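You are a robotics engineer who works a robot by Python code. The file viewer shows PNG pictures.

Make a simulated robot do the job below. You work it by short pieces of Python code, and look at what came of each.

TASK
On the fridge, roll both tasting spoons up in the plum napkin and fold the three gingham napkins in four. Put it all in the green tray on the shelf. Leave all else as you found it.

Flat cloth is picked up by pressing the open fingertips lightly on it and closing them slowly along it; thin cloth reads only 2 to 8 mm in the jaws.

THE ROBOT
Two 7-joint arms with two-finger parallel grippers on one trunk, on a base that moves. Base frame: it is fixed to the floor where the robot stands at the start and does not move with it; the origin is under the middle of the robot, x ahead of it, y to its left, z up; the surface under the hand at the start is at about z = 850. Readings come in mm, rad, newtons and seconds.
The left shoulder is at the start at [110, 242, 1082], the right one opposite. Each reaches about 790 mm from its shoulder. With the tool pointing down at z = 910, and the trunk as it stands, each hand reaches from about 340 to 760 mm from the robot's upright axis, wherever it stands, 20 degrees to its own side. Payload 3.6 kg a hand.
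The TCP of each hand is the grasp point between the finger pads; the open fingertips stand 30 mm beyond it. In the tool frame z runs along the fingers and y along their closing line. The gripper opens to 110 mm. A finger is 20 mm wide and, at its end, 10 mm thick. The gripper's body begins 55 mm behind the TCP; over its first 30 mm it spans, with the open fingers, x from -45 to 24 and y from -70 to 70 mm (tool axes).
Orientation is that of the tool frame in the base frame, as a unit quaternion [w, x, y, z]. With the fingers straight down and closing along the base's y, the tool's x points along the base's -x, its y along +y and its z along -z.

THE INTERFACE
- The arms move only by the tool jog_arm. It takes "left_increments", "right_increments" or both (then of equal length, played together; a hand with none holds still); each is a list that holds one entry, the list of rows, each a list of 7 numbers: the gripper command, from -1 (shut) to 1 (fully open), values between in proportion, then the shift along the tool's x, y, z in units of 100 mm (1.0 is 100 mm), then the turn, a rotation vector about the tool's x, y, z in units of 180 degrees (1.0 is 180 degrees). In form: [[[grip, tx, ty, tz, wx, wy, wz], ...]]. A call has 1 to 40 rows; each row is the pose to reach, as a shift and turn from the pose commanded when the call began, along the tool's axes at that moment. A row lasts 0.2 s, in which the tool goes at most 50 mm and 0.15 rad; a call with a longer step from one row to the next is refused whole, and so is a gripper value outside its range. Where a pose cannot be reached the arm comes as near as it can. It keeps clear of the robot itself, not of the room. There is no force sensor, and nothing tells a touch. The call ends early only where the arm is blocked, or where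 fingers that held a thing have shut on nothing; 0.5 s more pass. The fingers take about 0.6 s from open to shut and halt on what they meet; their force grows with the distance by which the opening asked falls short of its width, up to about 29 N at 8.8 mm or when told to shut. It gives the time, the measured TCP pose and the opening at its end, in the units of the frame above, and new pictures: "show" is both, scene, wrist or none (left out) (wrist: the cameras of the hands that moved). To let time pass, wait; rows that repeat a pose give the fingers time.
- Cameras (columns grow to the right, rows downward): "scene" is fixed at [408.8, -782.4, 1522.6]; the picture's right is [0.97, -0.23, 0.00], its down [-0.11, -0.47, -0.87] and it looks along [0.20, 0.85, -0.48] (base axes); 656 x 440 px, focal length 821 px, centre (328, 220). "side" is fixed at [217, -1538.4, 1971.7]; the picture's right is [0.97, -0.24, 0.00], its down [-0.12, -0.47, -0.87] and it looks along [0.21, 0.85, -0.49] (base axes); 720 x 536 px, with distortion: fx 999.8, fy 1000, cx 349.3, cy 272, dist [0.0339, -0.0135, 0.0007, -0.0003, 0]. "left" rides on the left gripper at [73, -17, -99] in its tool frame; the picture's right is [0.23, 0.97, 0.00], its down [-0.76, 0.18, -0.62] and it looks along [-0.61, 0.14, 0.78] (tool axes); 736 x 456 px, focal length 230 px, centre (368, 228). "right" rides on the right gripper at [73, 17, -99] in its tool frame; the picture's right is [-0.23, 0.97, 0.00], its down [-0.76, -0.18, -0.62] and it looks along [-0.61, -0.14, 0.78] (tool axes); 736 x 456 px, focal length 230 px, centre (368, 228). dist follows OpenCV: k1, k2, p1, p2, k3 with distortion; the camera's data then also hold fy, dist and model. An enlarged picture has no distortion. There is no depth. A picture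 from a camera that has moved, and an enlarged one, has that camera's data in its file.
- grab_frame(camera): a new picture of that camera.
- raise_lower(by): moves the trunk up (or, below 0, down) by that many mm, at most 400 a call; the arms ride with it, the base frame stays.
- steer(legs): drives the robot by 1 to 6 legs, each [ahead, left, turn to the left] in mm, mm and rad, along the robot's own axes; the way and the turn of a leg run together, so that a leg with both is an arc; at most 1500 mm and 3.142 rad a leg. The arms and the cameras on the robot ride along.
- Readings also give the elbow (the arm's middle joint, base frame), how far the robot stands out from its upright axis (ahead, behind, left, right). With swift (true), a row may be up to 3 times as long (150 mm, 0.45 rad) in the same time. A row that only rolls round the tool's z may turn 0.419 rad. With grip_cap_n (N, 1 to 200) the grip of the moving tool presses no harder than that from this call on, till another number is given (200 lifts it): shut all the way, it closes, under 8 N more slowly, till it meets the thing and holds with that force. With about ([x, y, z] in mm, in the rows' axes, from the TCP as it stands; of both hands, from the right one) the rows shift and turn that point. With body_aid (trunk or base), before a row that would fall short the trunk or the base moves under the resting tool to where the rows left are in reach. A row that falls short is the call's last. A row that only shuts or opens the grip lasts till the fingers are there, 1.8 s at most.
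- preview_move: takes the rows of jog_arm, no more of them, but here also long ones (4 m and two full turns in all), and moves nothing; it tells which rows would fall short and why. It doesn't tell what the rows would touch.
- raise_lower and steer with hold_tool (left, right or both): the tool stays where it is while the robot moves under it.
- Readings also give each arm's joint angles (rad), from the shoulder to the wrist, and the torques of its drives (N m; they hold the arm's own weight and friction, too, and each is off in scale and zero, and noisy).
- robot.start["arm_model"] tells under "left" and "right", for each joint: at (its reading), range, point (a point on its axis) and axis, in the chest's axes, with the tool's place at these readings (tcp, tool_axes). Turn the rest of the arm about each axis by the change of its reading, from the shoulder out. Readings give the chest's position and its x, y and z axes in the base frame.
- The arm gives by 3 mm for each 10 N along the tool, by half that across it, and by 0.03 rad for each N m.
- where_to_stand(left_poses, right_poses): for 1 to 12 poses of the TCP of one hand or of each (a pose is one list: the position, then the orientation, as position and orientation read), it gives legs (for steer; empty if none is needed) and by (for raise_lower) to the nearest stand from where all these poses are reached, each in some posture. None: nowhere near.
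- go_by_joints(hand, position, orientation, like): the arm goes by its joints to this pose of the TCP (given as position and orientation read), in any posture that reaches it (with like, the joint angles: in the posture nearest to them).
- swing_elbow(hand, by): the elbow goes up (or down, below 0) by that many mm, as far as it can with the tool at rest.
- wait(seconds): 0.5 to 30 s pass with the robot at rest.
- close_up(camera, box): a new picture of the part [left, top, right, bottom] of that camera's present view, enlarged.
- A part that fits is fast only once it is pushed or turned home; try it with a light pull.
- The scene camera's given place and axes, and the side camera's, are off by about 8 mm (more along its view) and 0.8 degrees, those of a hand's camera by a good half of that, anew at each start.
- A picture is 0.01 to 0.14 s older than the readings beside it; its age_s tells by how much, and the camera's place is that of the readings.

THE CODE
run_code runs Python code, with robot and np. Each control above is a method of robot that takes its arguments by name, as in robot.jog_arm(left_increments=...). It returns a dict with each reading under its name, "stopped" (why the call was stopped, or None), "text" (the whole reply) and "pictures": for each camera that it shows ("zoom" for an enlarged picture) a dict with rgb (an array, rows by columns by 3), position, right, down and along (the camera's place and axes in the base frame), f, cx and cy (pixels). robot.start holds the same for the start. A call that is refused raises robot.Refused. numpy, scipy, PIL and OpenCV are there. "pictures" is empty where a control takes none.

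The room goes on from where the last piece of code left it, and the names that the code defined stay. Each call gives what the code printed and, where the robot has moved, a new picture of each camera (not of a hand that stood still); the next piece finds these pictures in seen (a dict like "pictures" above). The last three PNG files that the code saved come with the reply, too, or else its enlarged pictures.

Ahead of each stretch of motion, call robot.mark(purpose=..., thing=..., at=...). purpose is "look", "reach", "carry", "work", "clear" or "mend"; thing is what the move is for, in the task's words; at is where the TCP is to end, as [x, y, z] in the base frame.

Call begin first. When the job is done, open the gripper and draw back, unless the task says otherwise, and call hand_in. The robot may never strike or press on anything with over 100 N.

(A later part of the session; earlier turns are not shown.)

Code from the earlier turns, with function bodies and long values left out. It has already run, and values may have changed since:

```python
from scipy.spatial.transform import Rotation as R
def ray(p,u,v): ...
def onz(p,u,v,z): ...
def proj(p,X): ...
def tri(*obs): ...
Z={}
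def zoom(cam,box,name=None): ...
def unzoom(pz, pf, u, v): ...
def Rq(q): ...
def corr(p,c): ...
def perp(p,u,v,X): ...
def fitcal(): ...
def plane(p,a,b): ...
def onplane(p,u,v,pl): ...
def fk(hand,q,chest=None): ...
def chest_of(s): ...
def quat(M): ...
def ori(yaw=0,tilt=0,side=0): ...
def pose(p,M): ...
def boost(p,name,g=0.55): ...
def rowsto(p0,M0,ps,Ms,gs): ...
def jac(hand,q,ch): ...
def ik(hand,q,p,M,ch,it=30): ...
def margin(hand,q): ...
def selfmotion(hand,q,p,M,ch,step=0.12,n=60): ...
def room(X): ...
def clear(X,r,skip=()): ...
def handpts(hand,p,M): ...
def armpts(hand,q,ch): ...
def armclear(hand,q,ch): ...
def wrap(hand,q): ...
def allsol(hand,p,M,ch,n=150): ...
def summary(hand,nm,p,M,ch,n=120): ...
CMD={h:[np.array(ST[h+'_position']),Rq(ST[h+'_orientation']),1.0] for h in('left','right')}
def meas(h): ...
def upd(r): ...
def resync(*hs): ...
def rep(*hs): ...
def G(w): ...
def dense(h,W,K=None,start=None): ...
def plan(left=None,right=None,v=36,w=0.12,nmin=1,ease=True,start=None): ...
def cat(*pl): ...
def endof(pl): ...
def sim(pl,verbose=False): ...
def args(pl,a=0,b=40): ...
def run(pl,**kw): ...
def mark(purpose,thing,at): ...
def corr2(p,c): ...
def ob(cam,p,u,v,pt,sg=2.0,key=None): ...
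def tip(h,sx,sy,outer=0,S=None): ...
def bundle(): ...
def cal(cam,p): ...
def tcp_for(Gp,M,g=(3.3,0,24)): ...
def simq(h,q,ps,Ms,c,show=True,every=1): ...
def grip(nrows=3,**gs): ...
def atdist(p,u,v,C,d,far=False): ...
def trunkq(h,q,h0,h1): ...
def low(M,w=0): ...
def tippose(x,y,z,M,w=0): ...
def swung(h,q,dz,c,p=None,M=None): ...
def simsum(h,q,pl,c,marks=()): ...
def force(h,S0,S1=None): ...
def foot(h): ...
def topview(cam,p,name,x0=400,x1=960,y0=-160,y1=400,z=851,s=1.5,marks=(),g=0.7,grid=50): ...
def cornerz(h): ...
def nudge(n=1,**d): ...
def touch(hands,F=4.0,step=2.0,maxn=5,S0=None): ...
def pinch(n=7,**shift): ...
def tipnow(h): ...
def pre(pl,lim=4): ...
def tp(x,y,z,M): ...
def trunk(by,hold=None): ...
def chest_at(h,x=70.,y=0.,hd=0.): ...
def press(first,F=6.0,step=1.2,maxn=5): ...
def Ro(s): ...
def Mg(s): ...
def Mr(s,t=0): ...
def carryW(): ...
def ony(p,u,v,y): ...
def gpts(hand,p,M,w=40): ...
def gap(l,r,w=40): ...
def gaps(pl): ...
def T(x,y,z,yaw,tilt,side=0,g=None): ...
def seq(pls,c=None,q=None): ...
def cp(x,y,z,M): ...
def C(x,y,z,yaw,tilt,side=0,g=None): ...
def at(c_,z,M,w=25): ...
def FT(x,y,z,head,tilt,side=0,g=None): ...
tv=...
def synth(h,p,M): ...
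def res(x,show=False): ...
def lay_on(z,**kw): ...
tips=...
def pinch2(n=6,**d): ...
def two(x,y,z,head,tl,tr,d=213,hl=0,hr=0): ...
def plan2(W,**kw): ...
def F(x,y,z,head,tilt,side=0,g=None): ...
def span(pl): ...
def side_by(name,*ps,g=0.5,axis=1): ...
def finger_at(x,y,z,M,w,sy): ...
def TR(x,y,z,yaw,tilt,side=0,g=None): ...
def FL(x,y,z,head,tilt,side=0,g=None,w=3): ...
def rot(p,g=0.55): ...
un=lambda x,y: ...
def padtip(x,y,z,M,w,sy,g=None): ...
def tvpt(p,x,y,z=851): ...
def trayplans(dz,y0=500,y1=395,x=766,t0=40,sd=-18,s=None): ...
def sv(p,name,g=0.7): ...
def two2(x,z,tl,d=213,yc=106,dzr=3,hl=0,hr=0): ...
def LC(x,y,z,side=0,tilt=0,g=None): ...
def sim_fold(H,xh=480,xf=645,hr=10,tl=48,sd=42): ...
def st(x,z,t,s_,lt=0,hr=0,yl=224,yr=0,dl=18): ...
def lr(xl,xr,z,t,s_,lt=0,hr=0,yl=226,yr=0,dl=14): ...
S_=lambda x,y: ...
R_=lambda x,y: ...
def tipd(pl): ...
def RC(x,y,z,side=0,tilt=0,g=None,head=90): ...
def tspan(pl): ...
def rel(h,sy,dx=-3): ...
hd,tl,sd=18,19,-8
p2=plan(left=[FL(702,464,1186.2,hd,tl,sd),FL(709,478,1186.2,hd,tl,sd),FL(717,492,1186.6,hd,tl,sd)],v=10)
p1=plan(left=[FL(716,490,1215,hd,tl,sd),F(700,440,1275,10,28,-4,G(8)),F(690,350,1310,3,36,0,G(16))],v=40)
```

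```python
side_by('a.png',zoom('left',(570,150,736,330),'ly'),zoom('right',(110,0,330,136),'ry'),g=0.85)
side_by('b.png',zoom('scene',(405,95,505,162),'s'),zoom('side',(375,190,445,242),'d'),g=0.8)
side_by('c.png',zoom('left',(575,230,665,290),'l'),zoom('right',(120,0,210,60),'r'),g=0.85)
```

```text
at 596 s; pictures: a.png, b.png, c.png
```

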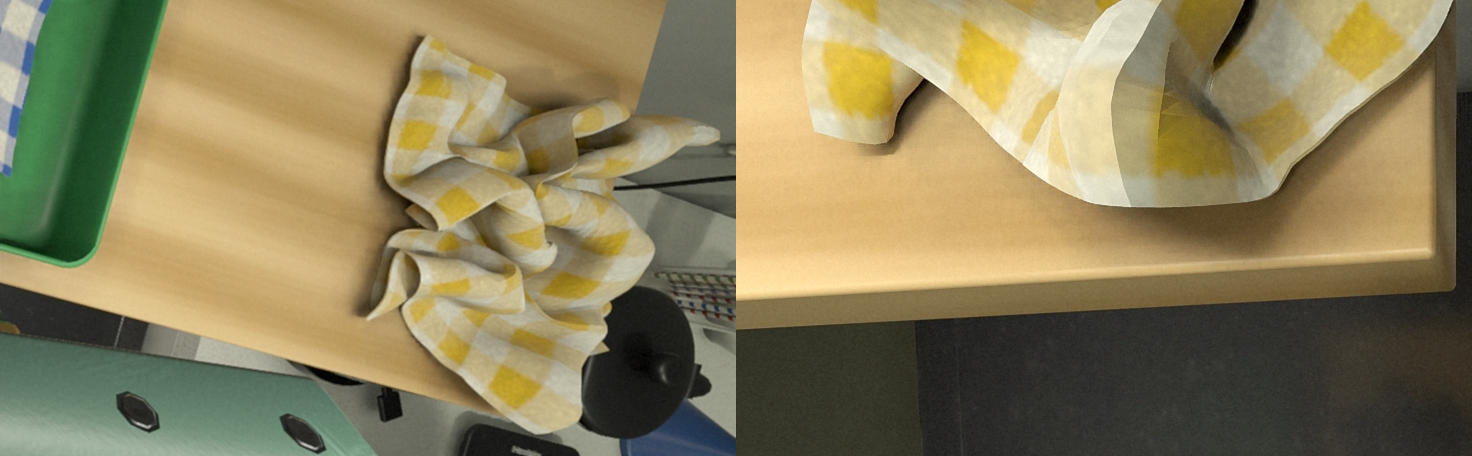

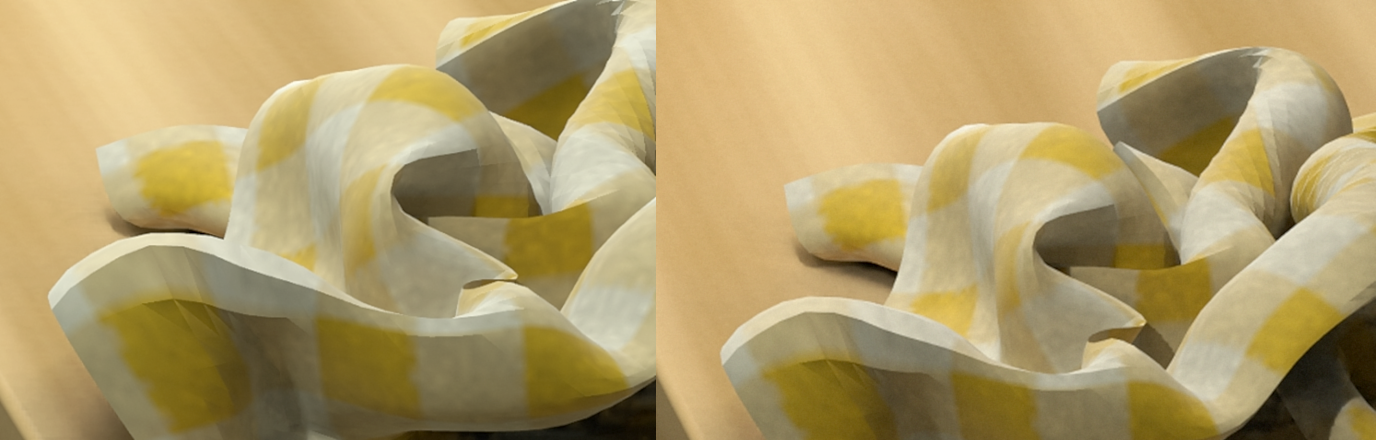

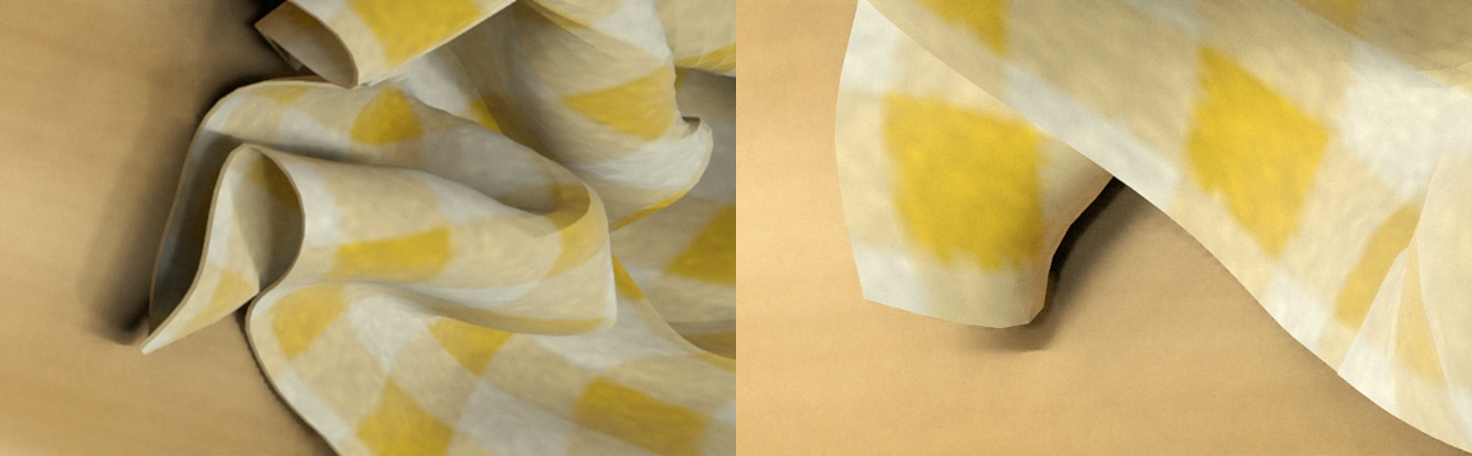

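```python
s=cal('scene',Z['s']); d=cal('side',Z['d']); l=cal('left',Z['l']); rr=cal('right',Z['r'])
X,e=tri((s,97,149),(d,127,186),(rr,128,298),(l,143,352)); print('tip',X.round(1),e)
print('tip s,r',tri((s,97,149),(rr,128,298)),'l,r',tri((l,143,352),(rr,128,298)))
print('low front',tri((s,135,226),(d,160,256),(rr,285,326)))
print('yellow sq centre',tri((s,182,175),(d,200,212),(rr,228,180)))
print('top edge',tri((s,200,124),(d,215,163),(rr,100,130)))
print('loop top',tri((s,300,80),(d,315,125),(l,250,147)))
ly=cal('left',Z['ly']); sy=cal('scene',Z['sy']); dy=cal('side',Z['dy'])
print('far-left',tri((ly,427,35),(dy,521,163)),onz(ly,427,35,1188))
print('spike',tri((sy,570,316),(dy,616,384)), 'loop',tri((sy,590,208),(dy,630,278)))
```

```text
tip [ 677.    14.8 1192.9] [0.6, 1.0, 3.0, 2.4]
tip s,r (array([ 676.201,   15.21 , 1191.94 ]), [1.8, 1.8]) l,r (array([ 676.903,   14.207, 1192.071]), [2.6, 2.6])
low front (array([ 680.357,    7.838, 1181.722]), [1.7, 1.4, 2.7])
yellow sq centre (array([ 685.312,   -0.671, 1193.816]), [1.3, 1.2, 1.7])
top edge (array([ 692.309,   13.874, 1195.464]), [2.4, 1.4, 3.0])
loop top (array([ 714.166,   17.083, 1201.406]), [1.6, 3.1, 4.7])
far-left (array([ 837.475,   19.601, 1189.991]), [0.0, 0.0]) [ 838.673   17.021 1188.   ]
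spike (array([ 812.01 , -141.666, 1184.202]), [1.9, 1.9]) loop (array([ 816.187, -136.686, 1220.964]), [1.2, 1.2])
at 596 s; pictures: none, as the robot has not moved
```

```python
tv(640,900,-170,80,s=3,z=1188,name='a.png',cams=('left',),g=0.9)
sv(zoom('left',(590,155,680,215),'l'),'b.png',0.9)
side_by('c.png',zoom('scene',(560,125,640,185),'s'),zoom('side',(455,205,510,250),'d'),g=0.8)
```

```text
at 596 s; pictures: a.png, b.png, c.png
```

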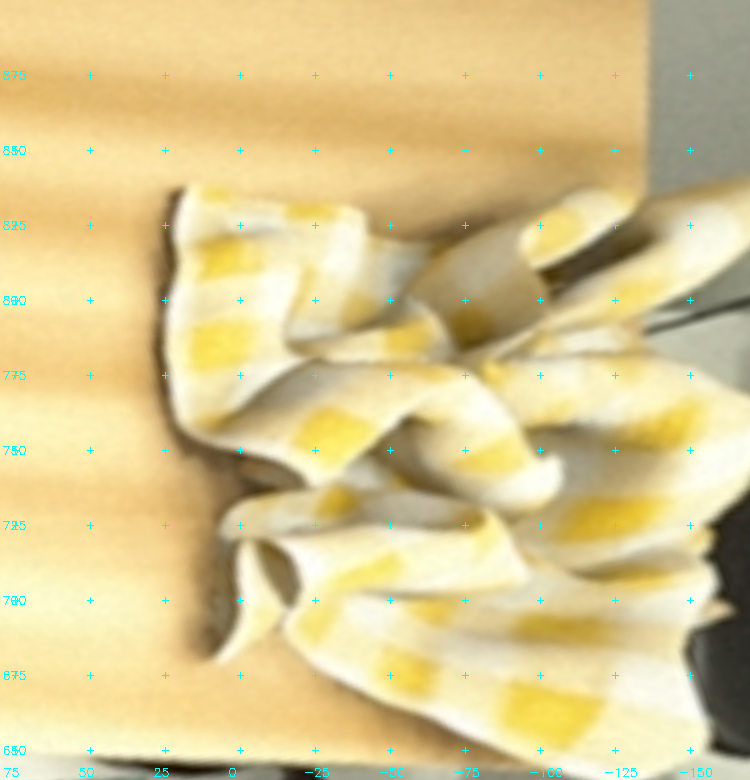

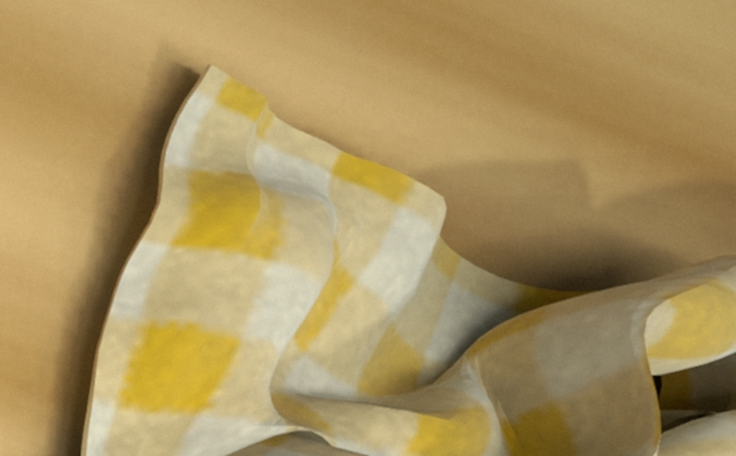

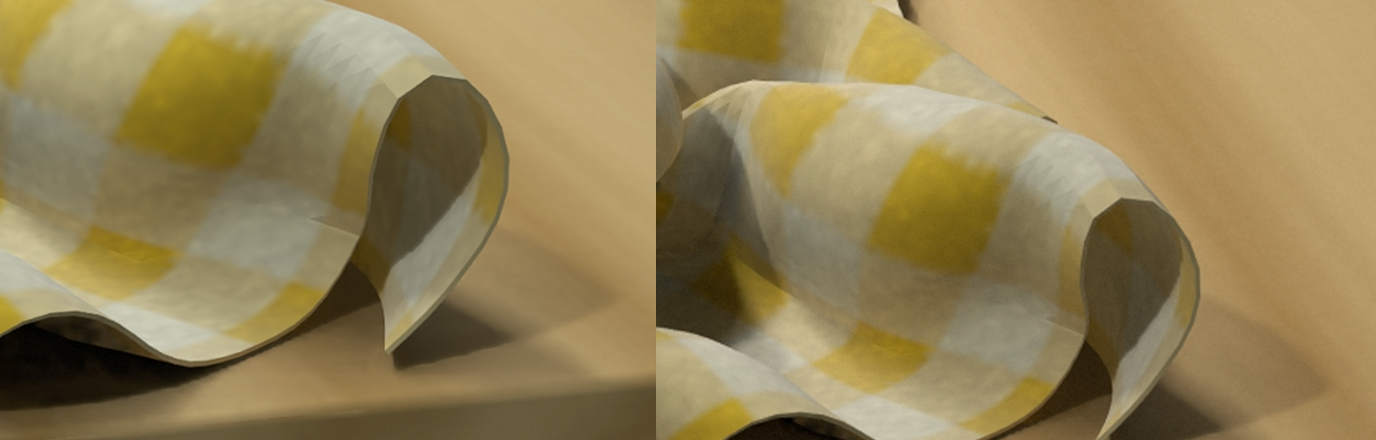

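```python
for hd,tl in[(0,38),(-10,38),(-15,42),(0,45)]:
    p1=plan(left=[F(725,200,1300,hd/2,38,0,G(26)),F(785,30,1262,hd,tl,0,G(36)),F(812,-5,1222,hd,tl,0,G(36)),F(818,-6,1184,hd,tl,0,G(36))],v=44)
    print(hd,tl); seq([p1]); print(robot.preview_move(**args(p1))['text'][:200])
    print(gaps({'left':p1['left'],'right':tuple(np.array([CMD['right'][i]]*len(p1['left'][0])) for i in range(3))}))
```

```text
0 38
part 0 gap 
   left 12 bad 4 margin (np.float64(0.03), 2, 10) {'shelf': (39, 11)} end q [ 1.75 -0.37 -0.99  0.08  1.04 -1.29 -2.27] elb [ 392.  106. 1330.]
left hand would fall short: row 9, 10, 11, 12 (row 9: the arm is stretched; short by 10.0 mm and 0.0 rad; no clear posture reaches the last pose from here; it does with the base 100.0 mm ahead and 0.0
166.1
-10 38
part 0 gap 
   left 12 bad 4 margin (np.float64(0.07), 4, 11) {'shelf': (32, 11)} end q [ 1.75 -0.32 -1.29  0.1   1.48 -1.24 -2.51] elb [ 398.  115. 1322.]
left hand would fall short: row 10, 11, 12 (row 10: the arm is stretched; short by 43.0 mm and 0.0 rad; no clear posture reaches the last pose from here; it does with the base 100.0 mm ahead and 0.0 t
187.7
-15 42
part 0 gap 
   left 12 bad 3 margin (np.float64(0.2), 2, 11) {'shelf': (34, 11)} end q [ 1.72 -0.2  -1.33  0.33  1.49 -1.19 -2.5 ] elb [ 412.  151. 1313.]
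left hand would fall short: row 10, 11, 12 (row 10: the arm is stretched; short by 11.0 mm and 0.0 rad; no clear posture reaches the last pose from here; it does with the base 100.0 mm ahead and 0.0 t
187.9
0 45
part 0 gap 
   left 12 bad 3 margin (np.float64(0.12), 2, 11) {'shelf': (31, 11)} end q [ 1.74 -0.28 -1.53  0.28  1.45 -1.2  -2.14] elb [ 403.  126. 1314.]
left hand would fall short: row 10, 11, 12 (row 10: the arm is stretched; short by 11.0 mm and 0.0 rad; no clear posture reaches the last pose from here; it does with the base 100.0 mm ahead and 0.0 t
152.9
at 596 s; pictures: scene, side
```

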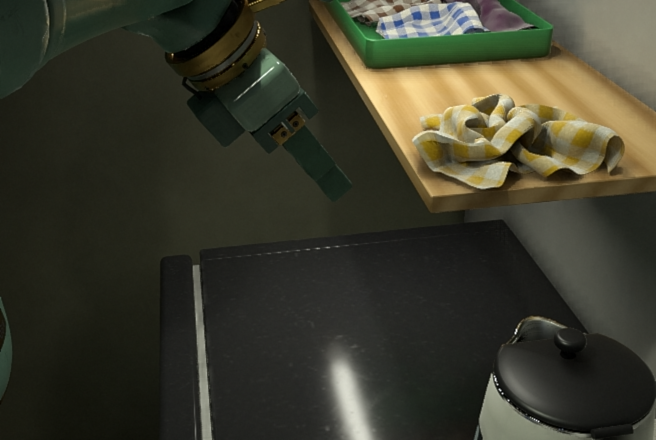

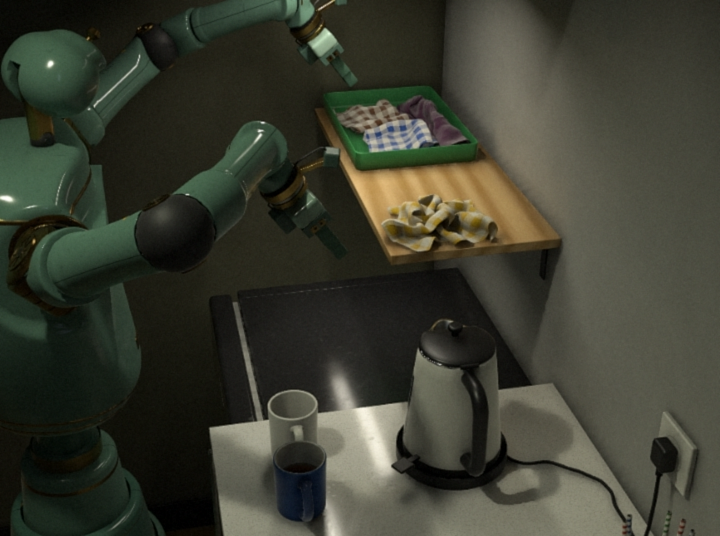

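```python
for hd,tl in[(-20,50),(-20,53),(-25,50),(-15,54)]:
    p1=plan(left=[F(715,200,1300,hd/2,44,0,G(26)),F(765,45,1262,hd,tl,0,G(36)),F(803,0,1218,hd,tl,0,G(36)),F(815,-4,1184,hd,tl,0,G(36))],v=44)
    print(hd,tl); seq([p1]); print(robot.preview_move(**args(p1))['text'][:200])
```

```text
-20 50
part 0 gap 
   left 12 bad 0 margin (np.float64(0.41), 2, 11) {'shelf': (29, 11)} end q [ 1.73  0.01 -1.58  0.7   1.53 -0.97 -2.4 ] elb [ 424.  214. 1312.]
every row is in reach
-20 53
part 0 gap 
   left 12 bad 0 margin (np.float64(0.46), 2, 11) {'shelf': (24, 11)} end q [ 1.73  0.05 -1.59  0.8   1.43 -0.91 -2.32] elb [ 425.  229. 1310.]
every row is in reach
-25 50
part 0 gap 
   left 12 bad 0 margin (np.float64(0.43), 2, 11) {'shelf': (29, 11)} end q [ 1.72  0.02 -1.53  0.69  1.59 -0.95 -2.57] elb [ 425.  220. 1309.]
every row is in reach
-15 54
part 0 gap 
   left 12 bad 0 margin (np.float64(0.44), 2, 11) {'shelf': (23, 11)} end q [ 1.74  0.04 -1.64  0.83  1.34 -0.94 -2.13] elb [ 425.  224. 1313.]
every row is in reach
at 596 s; pictures: scene, side
```

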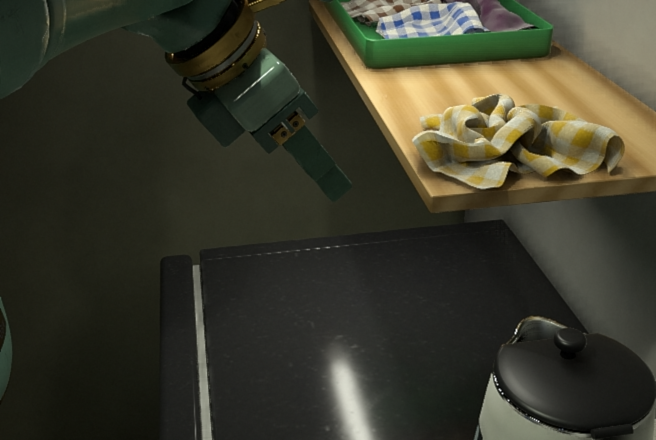

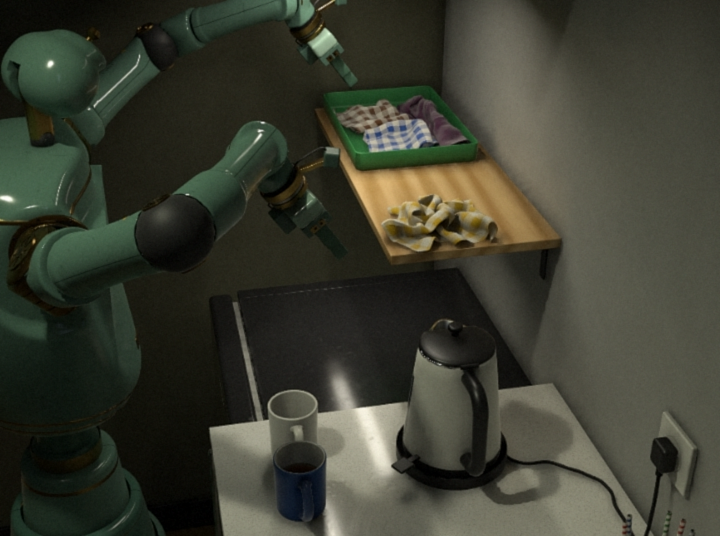

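```python
hd,tl=-15,48.5
print(robot.preview_move(**args(plan(left=[F(765,45,1262,hd,tl),F(816,-4,1183,hd,tl)],v=44)))['text'][:100])
p1=plan(left=[F(715,200,1300,hd/2,44,0,G(26)),F(768,45,1262,hd,tl,0,G(36)),F(800,0,1222,hd,tl,0,G(36))],v=44)
if pre(p1):
    mark('reach','yellow gingham napkin: far corner on the shelf',p1['left'][0][-1]); r=run(p1)
    tv(740,890,-90,70,s=4,z=1189,name='a.png',cams=('left',),g=0.9)
    side_by('b.png',zoom('scene',(400,40,640,200),'s'),zoom('side',(370,160,510,260),'d'),g=0.8)
```

```text
every row is in reach
sim left 11 margin (0.42, 2, 10) {} end q [ 1.82  0.02 -1.6   0.78  1.56 -1.11 -2.21] elb [ 421.  218. 1340.]
left p [ 783.7    2.7 1250.4] err [-1.  -1.4  1. ] rot 0.006 w 36.0 q [ 1.82  0.01 -1.59  0.78  1.56 -1.13 -2.21] elb [ 421.  217. 1340.] ('shelf', 71)
t 599.1 chest [94.1, -0.6, 1286.0] base [70.2, -1.0, 0.0]
at 599 s; pictures: scene, left, side, a.png, b.png
```

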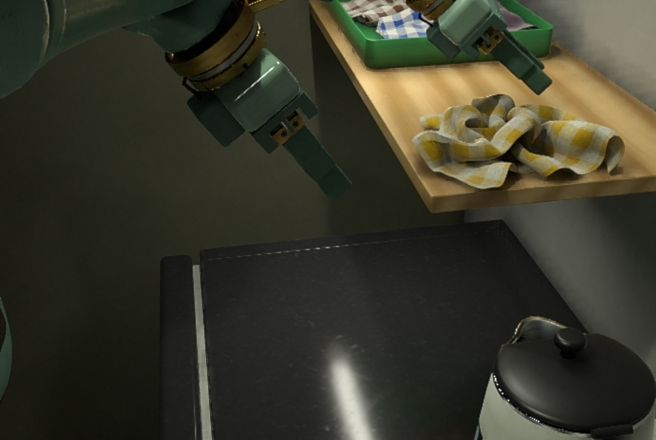

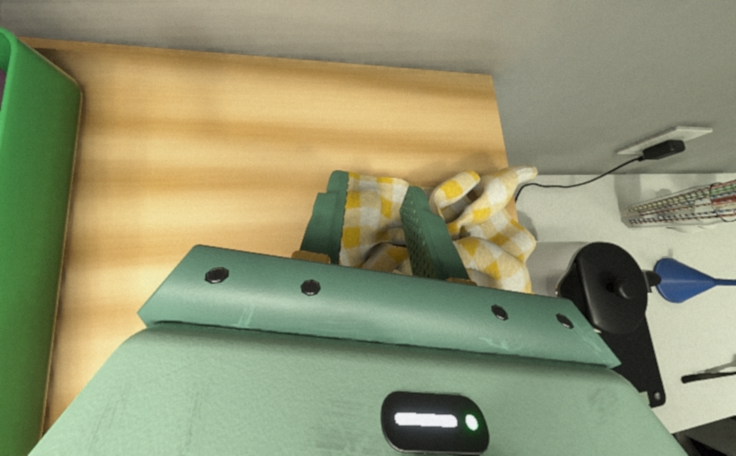

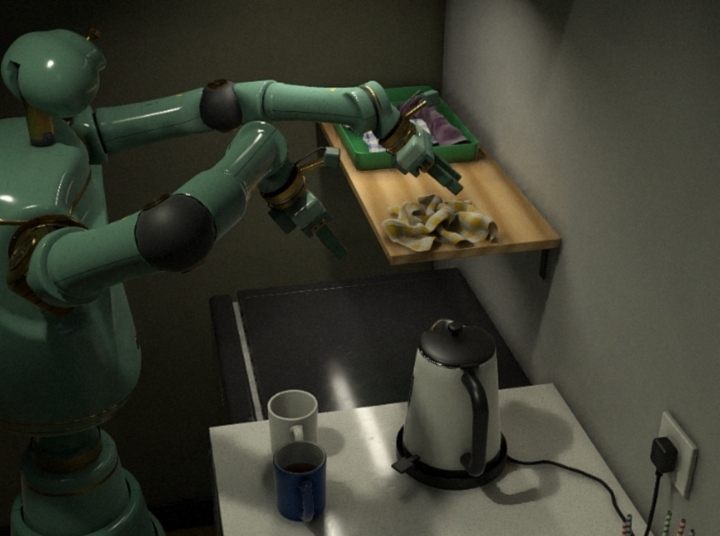

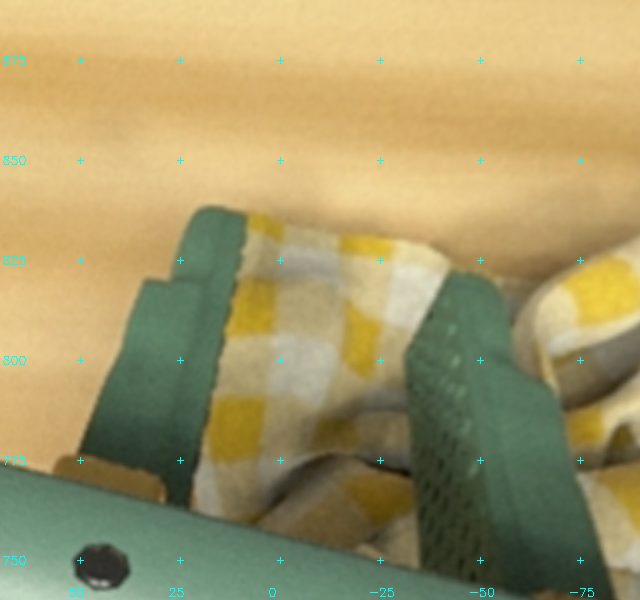

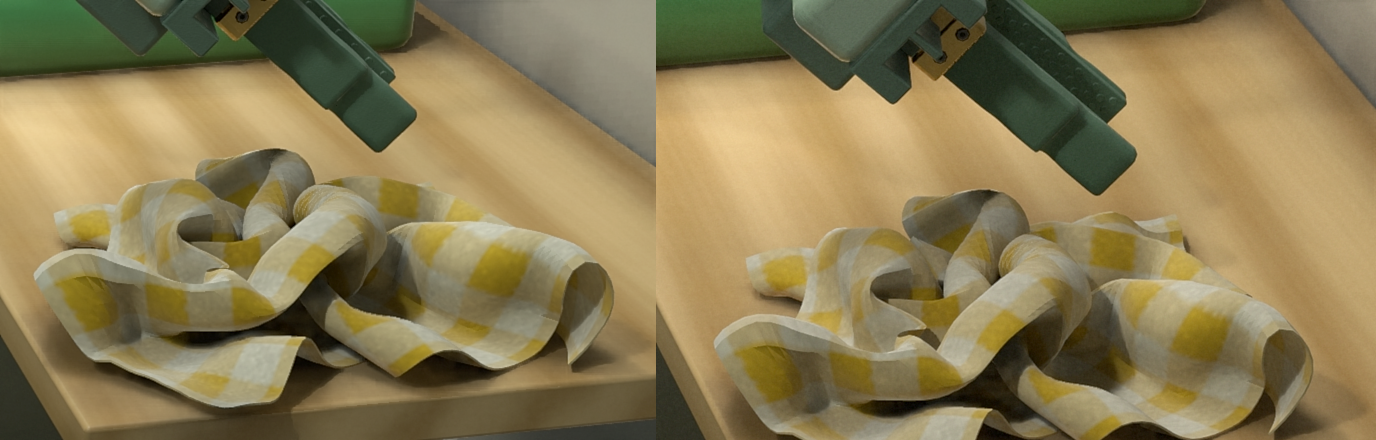

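```python
p1=plan(left=[F(813,-3,1200,hd,tl,0,G(36)),F(816,-3,1183.5,hd,tl,0,G(36))],v=20)
if pre(p1):
    mark('reach','yellow gingham napkin: far corner on the shelf',p1['left'][0][-1]); r=run(p1)
    tips('a.png',cams=('left',),box=(280,110,480,250),g=0.85)
    p,M,g=CMD['left']; ws=[29,22,15,8,0,0]
    pl={'left':(np.array([p+[-0.15*(i+1),0,0.1*i] for i in range(len(ws))]),np.array([M]*len(ws)),np.array([G(w) for w in ws]))}
    r=run(pl)
    tips('b.png',cams=('left',),box=(280,110,480,250),g=0.85)
```

```text
sim left 4 margin (0.35, 2, 2) {'shelf': (31, 3)} end q [ 1.75 -0.05 -1.6   0.63  1.52 -1.02 -2.31] elb [ 422.  196. 1316.]
left p [ 799.7    0.4 1212.9] err [-1.  -0.7  2. ] rot 0.006 w 36.0 q [ 1.75 -0.05 -1.59  0.64  1.51 -1.04 -2.3 ] elb [ 422.  197. 1317.] ('shelf', 33)
t 600.2 chest [93.7, -0.5, 1286.1] base [70.3, -1.0, 0.0]
left p [ 798.5    0.1 1212.9] err [-1.3 -1.   1.5] rot 0.003 w 2.0 q [ 1.75 -0.04 -1.59  0.66  1.5  -1.04 -2.28] elb [ 422.  200. 1317.] ('shelf', 33)
t 603.0 chest [93.9, -0.5, 1286.0] base [70.3, -1.0, 0.0]
at 603 s; pictures: scene, left, side, a.png, b.png
```

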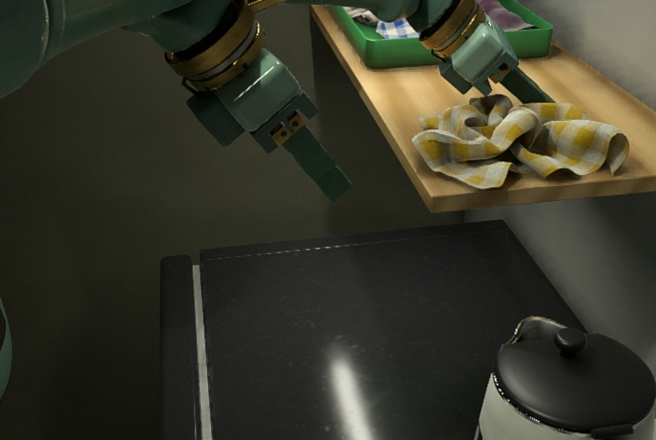

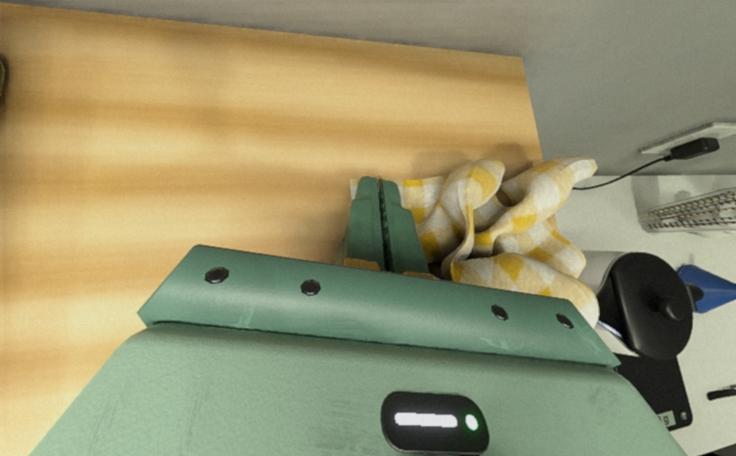

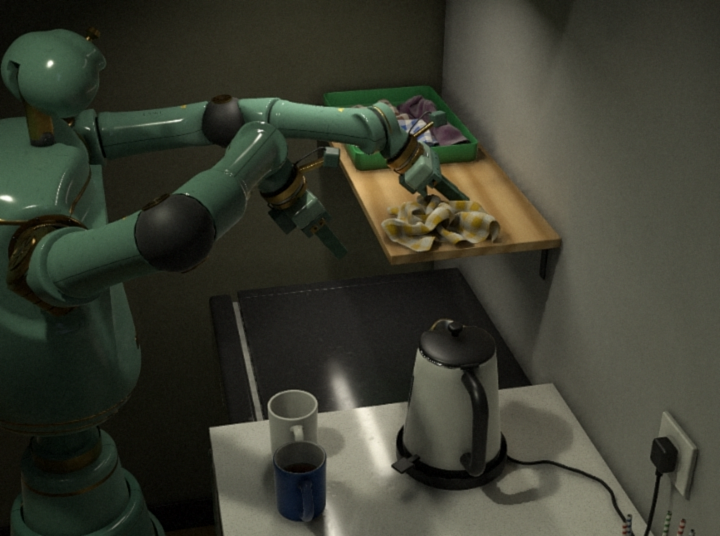

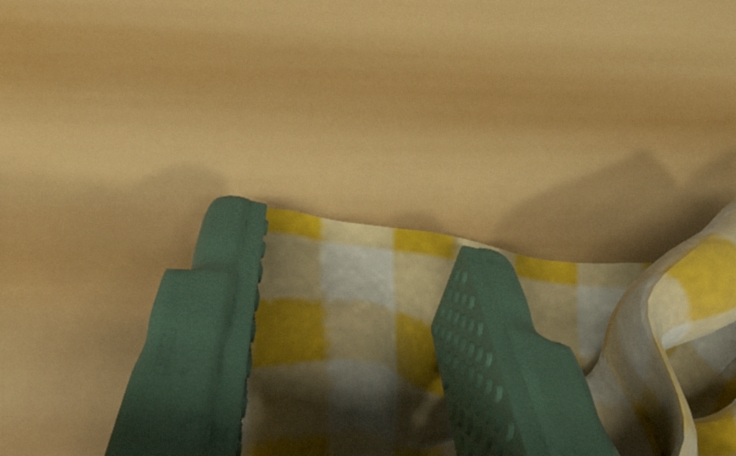

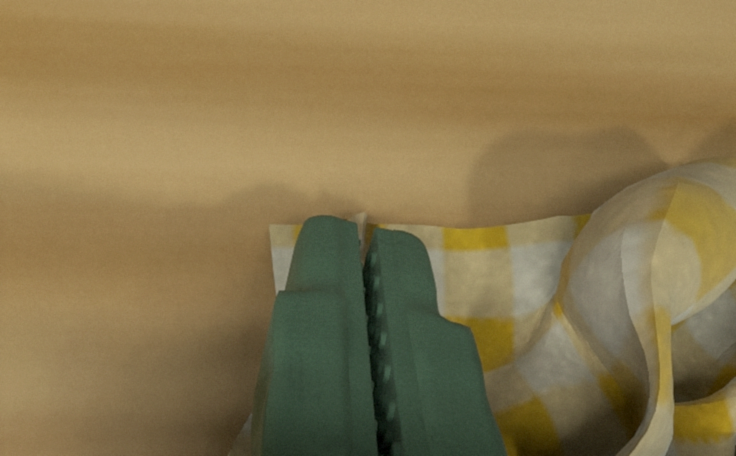

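```python
p1=plan(left=[F(810,-2,1215,hd,tl),F(785,10,1290,-12,47),F(730,35,1390,-5,46)],v=36)
p2=plan(left=[F(640,75,1440,10,42),F(535,115,1430,35,28),FT(490,135,1350,60,14),FT(490,140,1275,75,5)],v=40,start=endof(p1))
seq([p1,p2]); print(gaps({'left':cat(p1,p2)['left'],'right':tuple(np.array([CMD['right'][i]]*len(cat(p1,p2)['left'][0])) for i in range(3))}))
if pre(p1):
    mark('carry','yellow gingham napkin off the shelf',p1['left'][0][-1]); r=run(p1)
    tips('a.png',cams=('left',),box=(250,100,510,260),g=0.85)
```

```text
part 0 gap 
   left 8 bad 0 margin (np.float64(0.36), 2, 0) {} end q [ 2.13  0.06 -1.5   0.86  1.83 -1.63 -1.92] elb [ 389.  232. 1433.]
part 1 gap 
   left 16 bad 0 margin (np.float64(-0.12), 5, 11) {} end q [ 2.34  0.51 -1.82  1.68  2.83 -2.08 -0.01] elb [ 337.  369. 1463.]
175.1
sim left 8 margin (0.36, 2, 0) {} end q [ 2.13  0.06 -1.5   0.86  1.83 -1.63 -1.92] elb [ 389.  232. 1433.]
left p [ 713.8   35.8 1419. ] err [-1.6 -0.5  1. ] rot 0.003 w 2.0 q [ 2.14  0.07 -1.54  0.88  1.85 -1.61 -1.91] elb [ 387.  235. 1438.] ('trF', 229)
t 605.0 chest [93.3, -0.0, 1287.8] base [70.3, -1.0, 0.0]
at 606 s; pictures: scene, left, side, a.png
```

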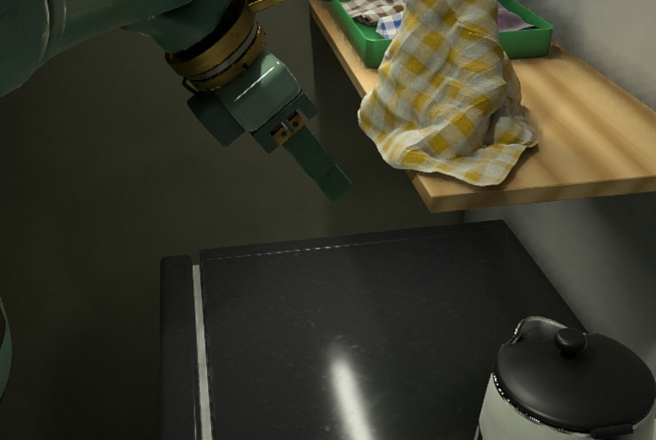

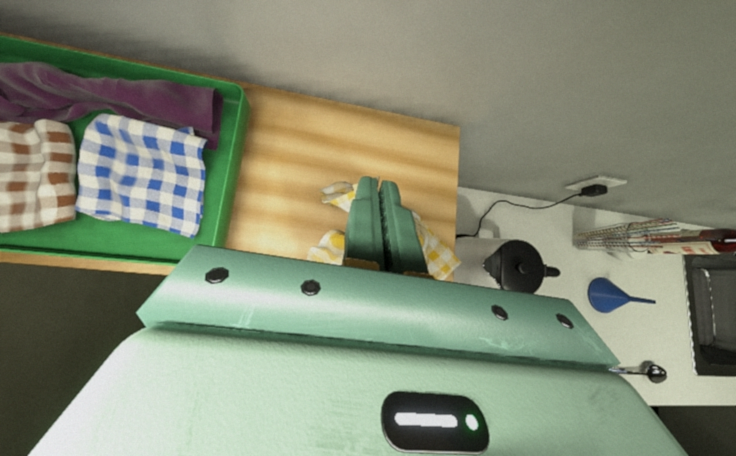

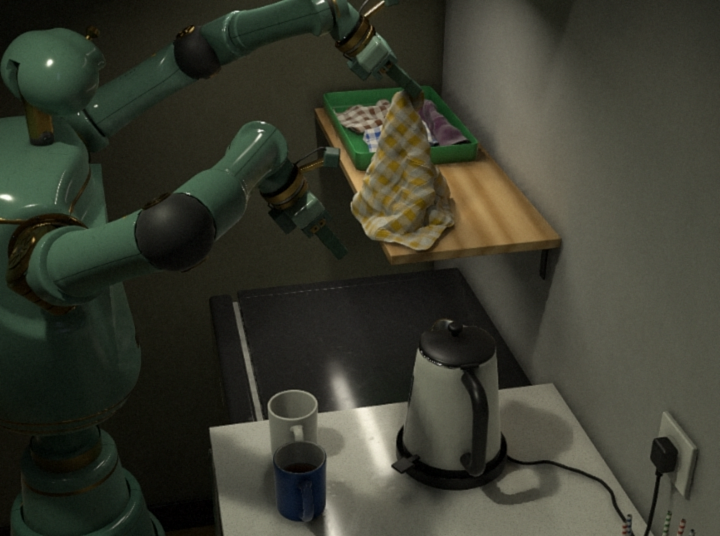

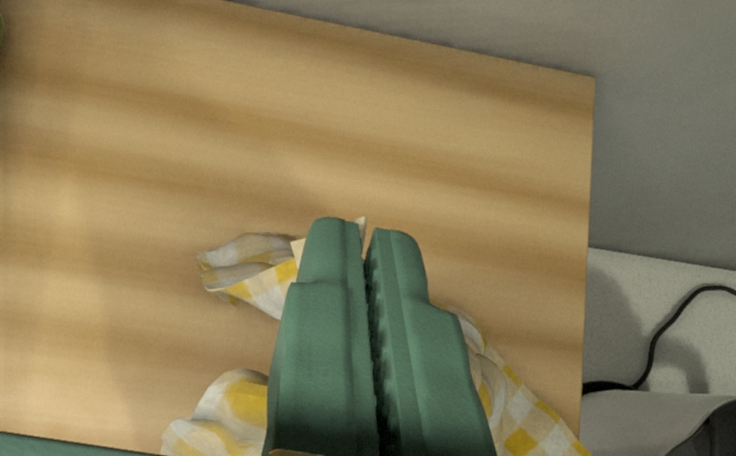

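```python
p2=plan(left=[F(640,75,1440,8,44),F(545,120,1425,30,34),FT(505,150,1350,55,20),FT(495,165,1272,75,6)],v=38)
if pre(p2):
    mark('carry','yellow gingham napkin to hang over the fridge',p2['left'][0][-1]); r=run(p2)
    side_by('a.png',zoom('scene',(140,0,400,400),'s'),zoom('side',(190,100,380,392),'d'),g=0.6)
    side_by('b.png',zoom('left',(250,60,510,260),'l'),zoom('right',(0,100,300,330),'r'),g=0.6)
```

```text
sim left 16 margin (-0.02, 5, 11) {} end q [ 2.35  0.56 -1.86  1.7   2.8  -2.08 -0.07] elb [ 330.  383. 1463.]
preview: left hand would fall short: row 12, 13 (row 12: joint 5 at its end (1 is at the shoulder); short by 9.0 mm and 0.052 rad; another posture of the arm reaches the last pose; with body_aid the robot looks for a place from which the rows are in reach)
NOT RUN
at 606 s; pictures: scene, side
```

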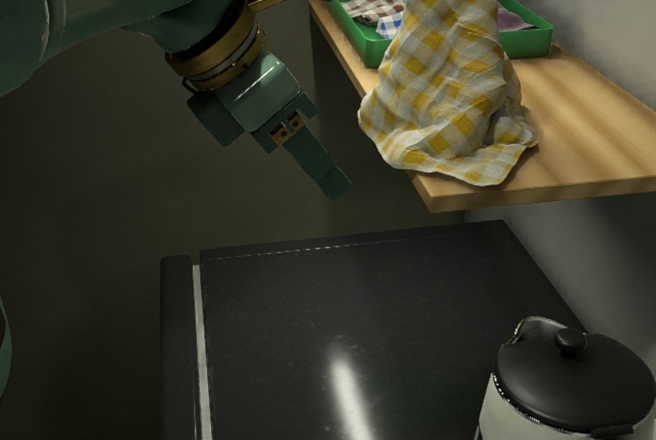

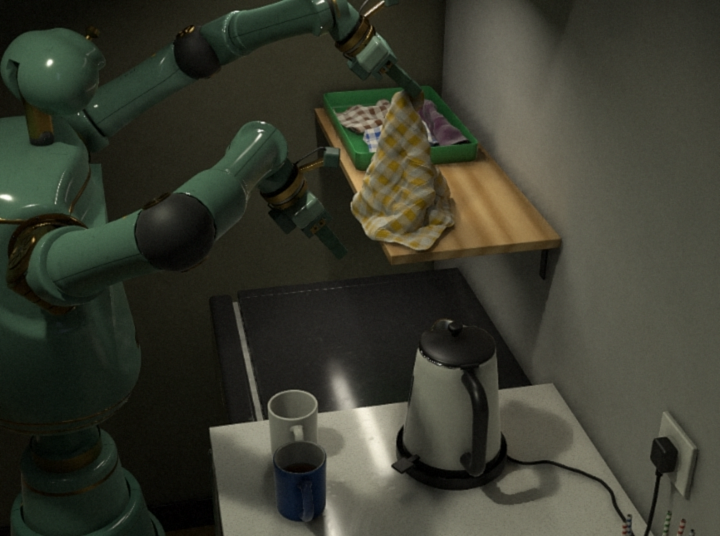

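```python
p2=plan(left=[F(640,75,1430,8,44),F(545,120,1410,25,34,8),FT(505,150,1345,48,18,14),FT(495,165,1272,70,4,10)],v=38)
if pre(p2):
    mark('carry','yellow gingham napkin to hang over the fridge',p2['left'][0][-1]); r=run(p2)
    side_by('a.png',zoom('scene',(140,0,400,400),'s'),zoom('side',(190,100,380,392),'d'),g=0.6)
    side_by('b.png',zoom('left',(250,60,510,260),'l'),zoom('right',(0,100,300,330),'r'),g=0.6)
```

```text
sim left 15 margin (0.25, 5, 14) {} end q [ 2.5   0.64 -1.98  1.87  2.61 -1.75 -0.3 ] elb [ 296.  406. 1480.]
left p [ 488.4  164.7 1301.7] err [-1.  -0.1  0.2] rot 0.002 w 2.0 q [ 2.53  0.63 -2.02  1.87  2.63 -1.72 -0.32] elb [ 292.  405. 1485.] ('wallL', 119)
t 609.2 chest [93.9, 0.1, 1286.7] base [70.3, -1.0, 0.0]
at 612 s; pictures: scene, left, side, a.png, b.png
```

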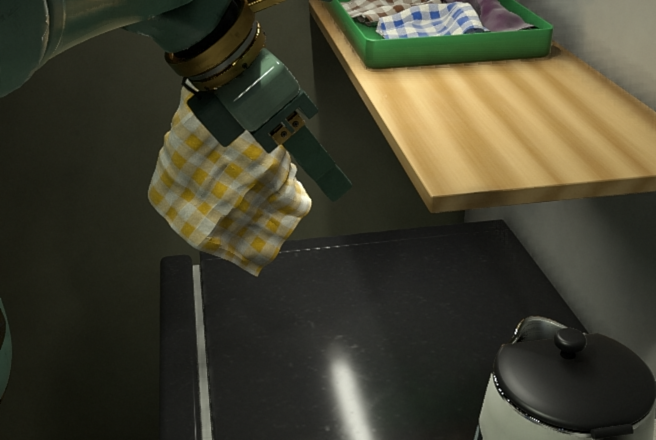

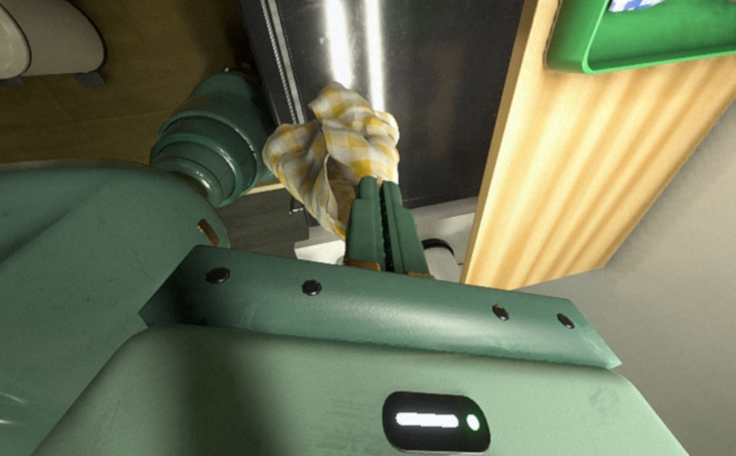

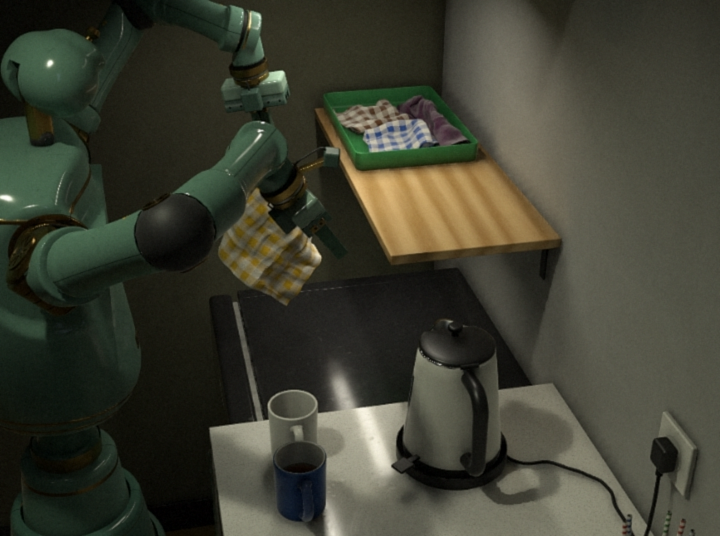

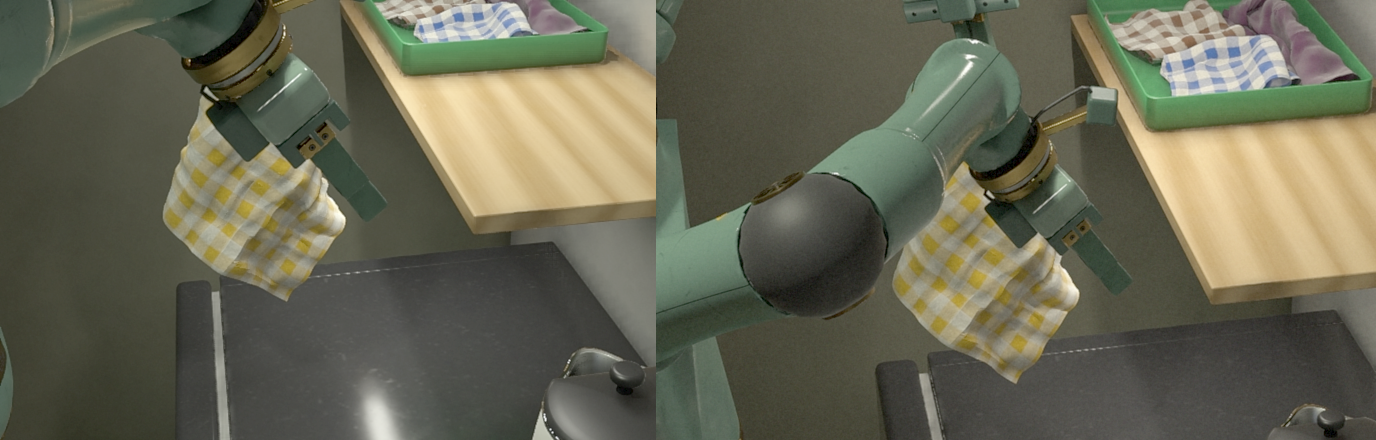

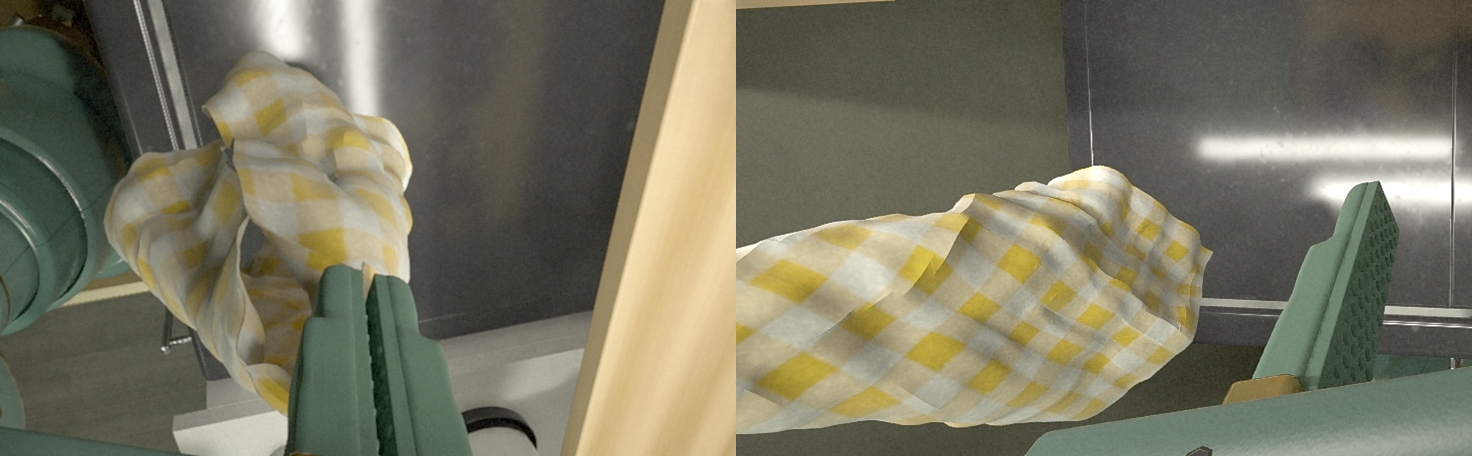

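```python
s=cal('scene',Z['s']); d=cal('side',Z['d']); l=cal('left',Z['l']); rr=cal('right',Z['r'])
print('bottom',tri((s,288,300),(d,359,383),(rr,476,250)))
print('left bulge',tri((s,163,213),(d,238,285)),'right bulge',tri((s,345,222),(d,423,298)))
for u,v in[(228,150),(205,107),(245,215),(260,370),(110,215)]: print(u,v,[onz(l,u,v,z).round() for z in(1100,1050,1000)])
sv(zoom('left',(255,70,415,230),'l2'),'a.png',0.6)
```

```text
bottom (array([499.72 ,  85.765, 975.683]), [7.2, 5.7, 1.9])
left bulge (array([ 381.811,  118.041, 1086.773]), [1.3, 1.3]) right bulge (array([ 573.208,  106.221, 1054.926]), [5.2, 5.2])
228 150 [array([ 463.,  171., 1100.]), array([ 462.,  160., 1050.]), array([ 460.,  149., 1000.])]
205 107 [array([ 457.,  192., 1100.]), array([ 454.,  185., 1050.]), array([ 452.,  178., 1000.])]
245 215 [array([ 464.,  136., 1100.]), array([ 462.,  119., 1050.]), array([ 461.,  102., 1000.])]
260 370 [array([ 449.,   29., 1100.]), array([ 445.,   -5., 1050.]), array([ 441.,  -40., 1000.])]
110 215 [array([ 393.,  150., 1100.]), array([ 380.,  135., 1050.]), array([ 366.,  121., 1000.])]
at 612 s; pictures: a.png
```

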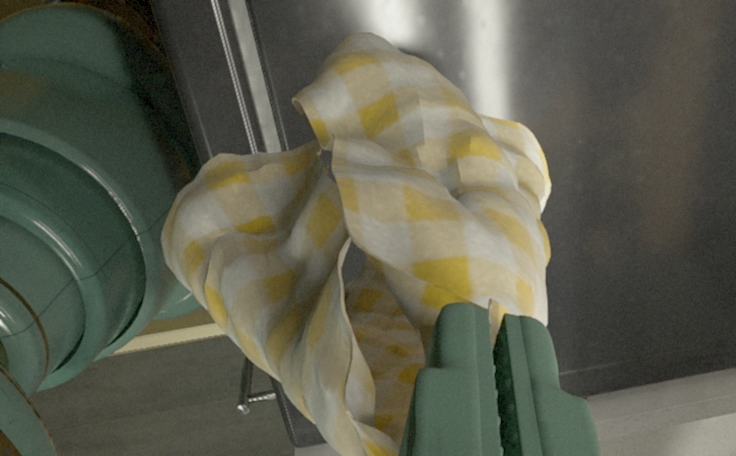

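```python
def spin(h,deg,step=0.3):
    p,M,g=CMD[h]; a=np.radians(deg); n=int(np.ceil(abs(a)/step))+1
    sp=np.ones(n); sp[0]=0.55; sp[-1]=0.45; t=np.cumsum(sp)/sp.sum()
    return {h:(np.array([p]*n),np.array([M@R.from_rotvec([0,0,-a*k]).as_matrix() for k in t]),np.array([g]*n))}
pl=spin('left',150)
if pre(pl):
    mark('work','yellow gingham napkin: turn its free corners to the other hand',pl['left'][0][-1]); r=run(pl)
```

```text
sim left 10 margin (0.05, 5, 9) {} end q [ 2.85  0.4  -2.48  1.87  2.81 -1.34  1.88] elb [ 239.  347. 1552.]
left p [ 488.4  164.8 1302. ] err [-1.  -0.   0.5] rot 0.005 w 2.0 q [ 2.56  0.62 -2.05  1.87  2.63 -1.69  2.26] elb [ 288.  402. 1491.] ('wallL', 122)
t 614.1 chest [93.7, -0.0, 1287.6] base [70.3, -1.0, 0.0]
at 614 s; pictures: scene, left, side
```

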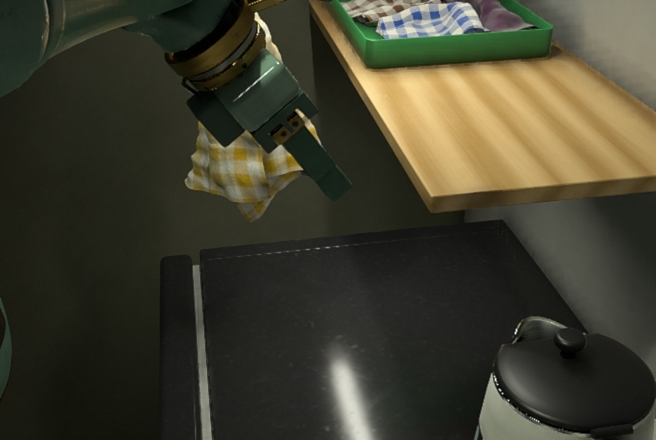

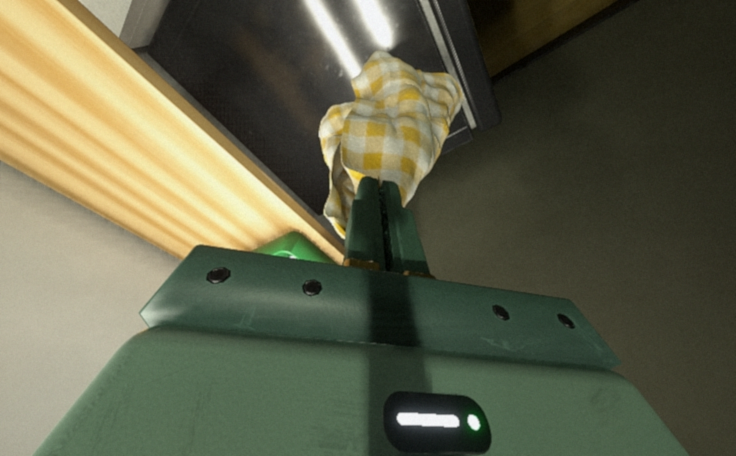

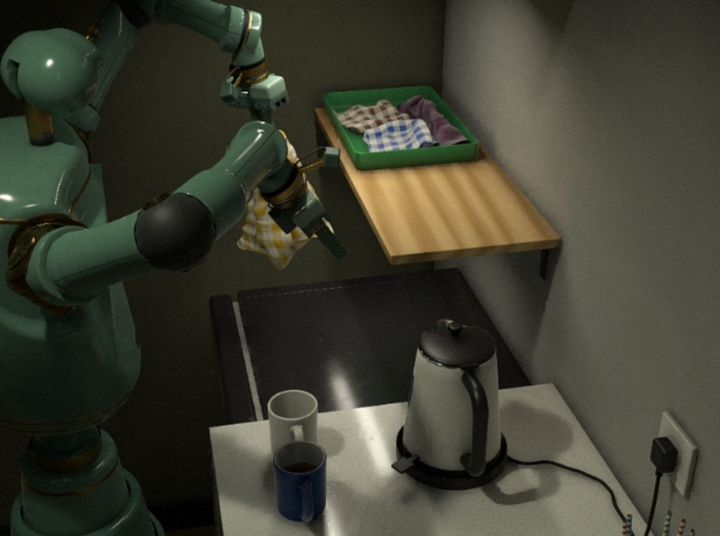

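```python
side_by('a.png',zoom('scene',(120,40,380,320),'s'),zoom('side',(190,150,370,330),'d'),g=0.6)
side_by('b.png',zoom('left',(250,60,510,260),'l'),zoom('right',(0,100,300,330),'r'),g=0.6)
```

```text
at 619 s; pictures: a.png, b.png
```

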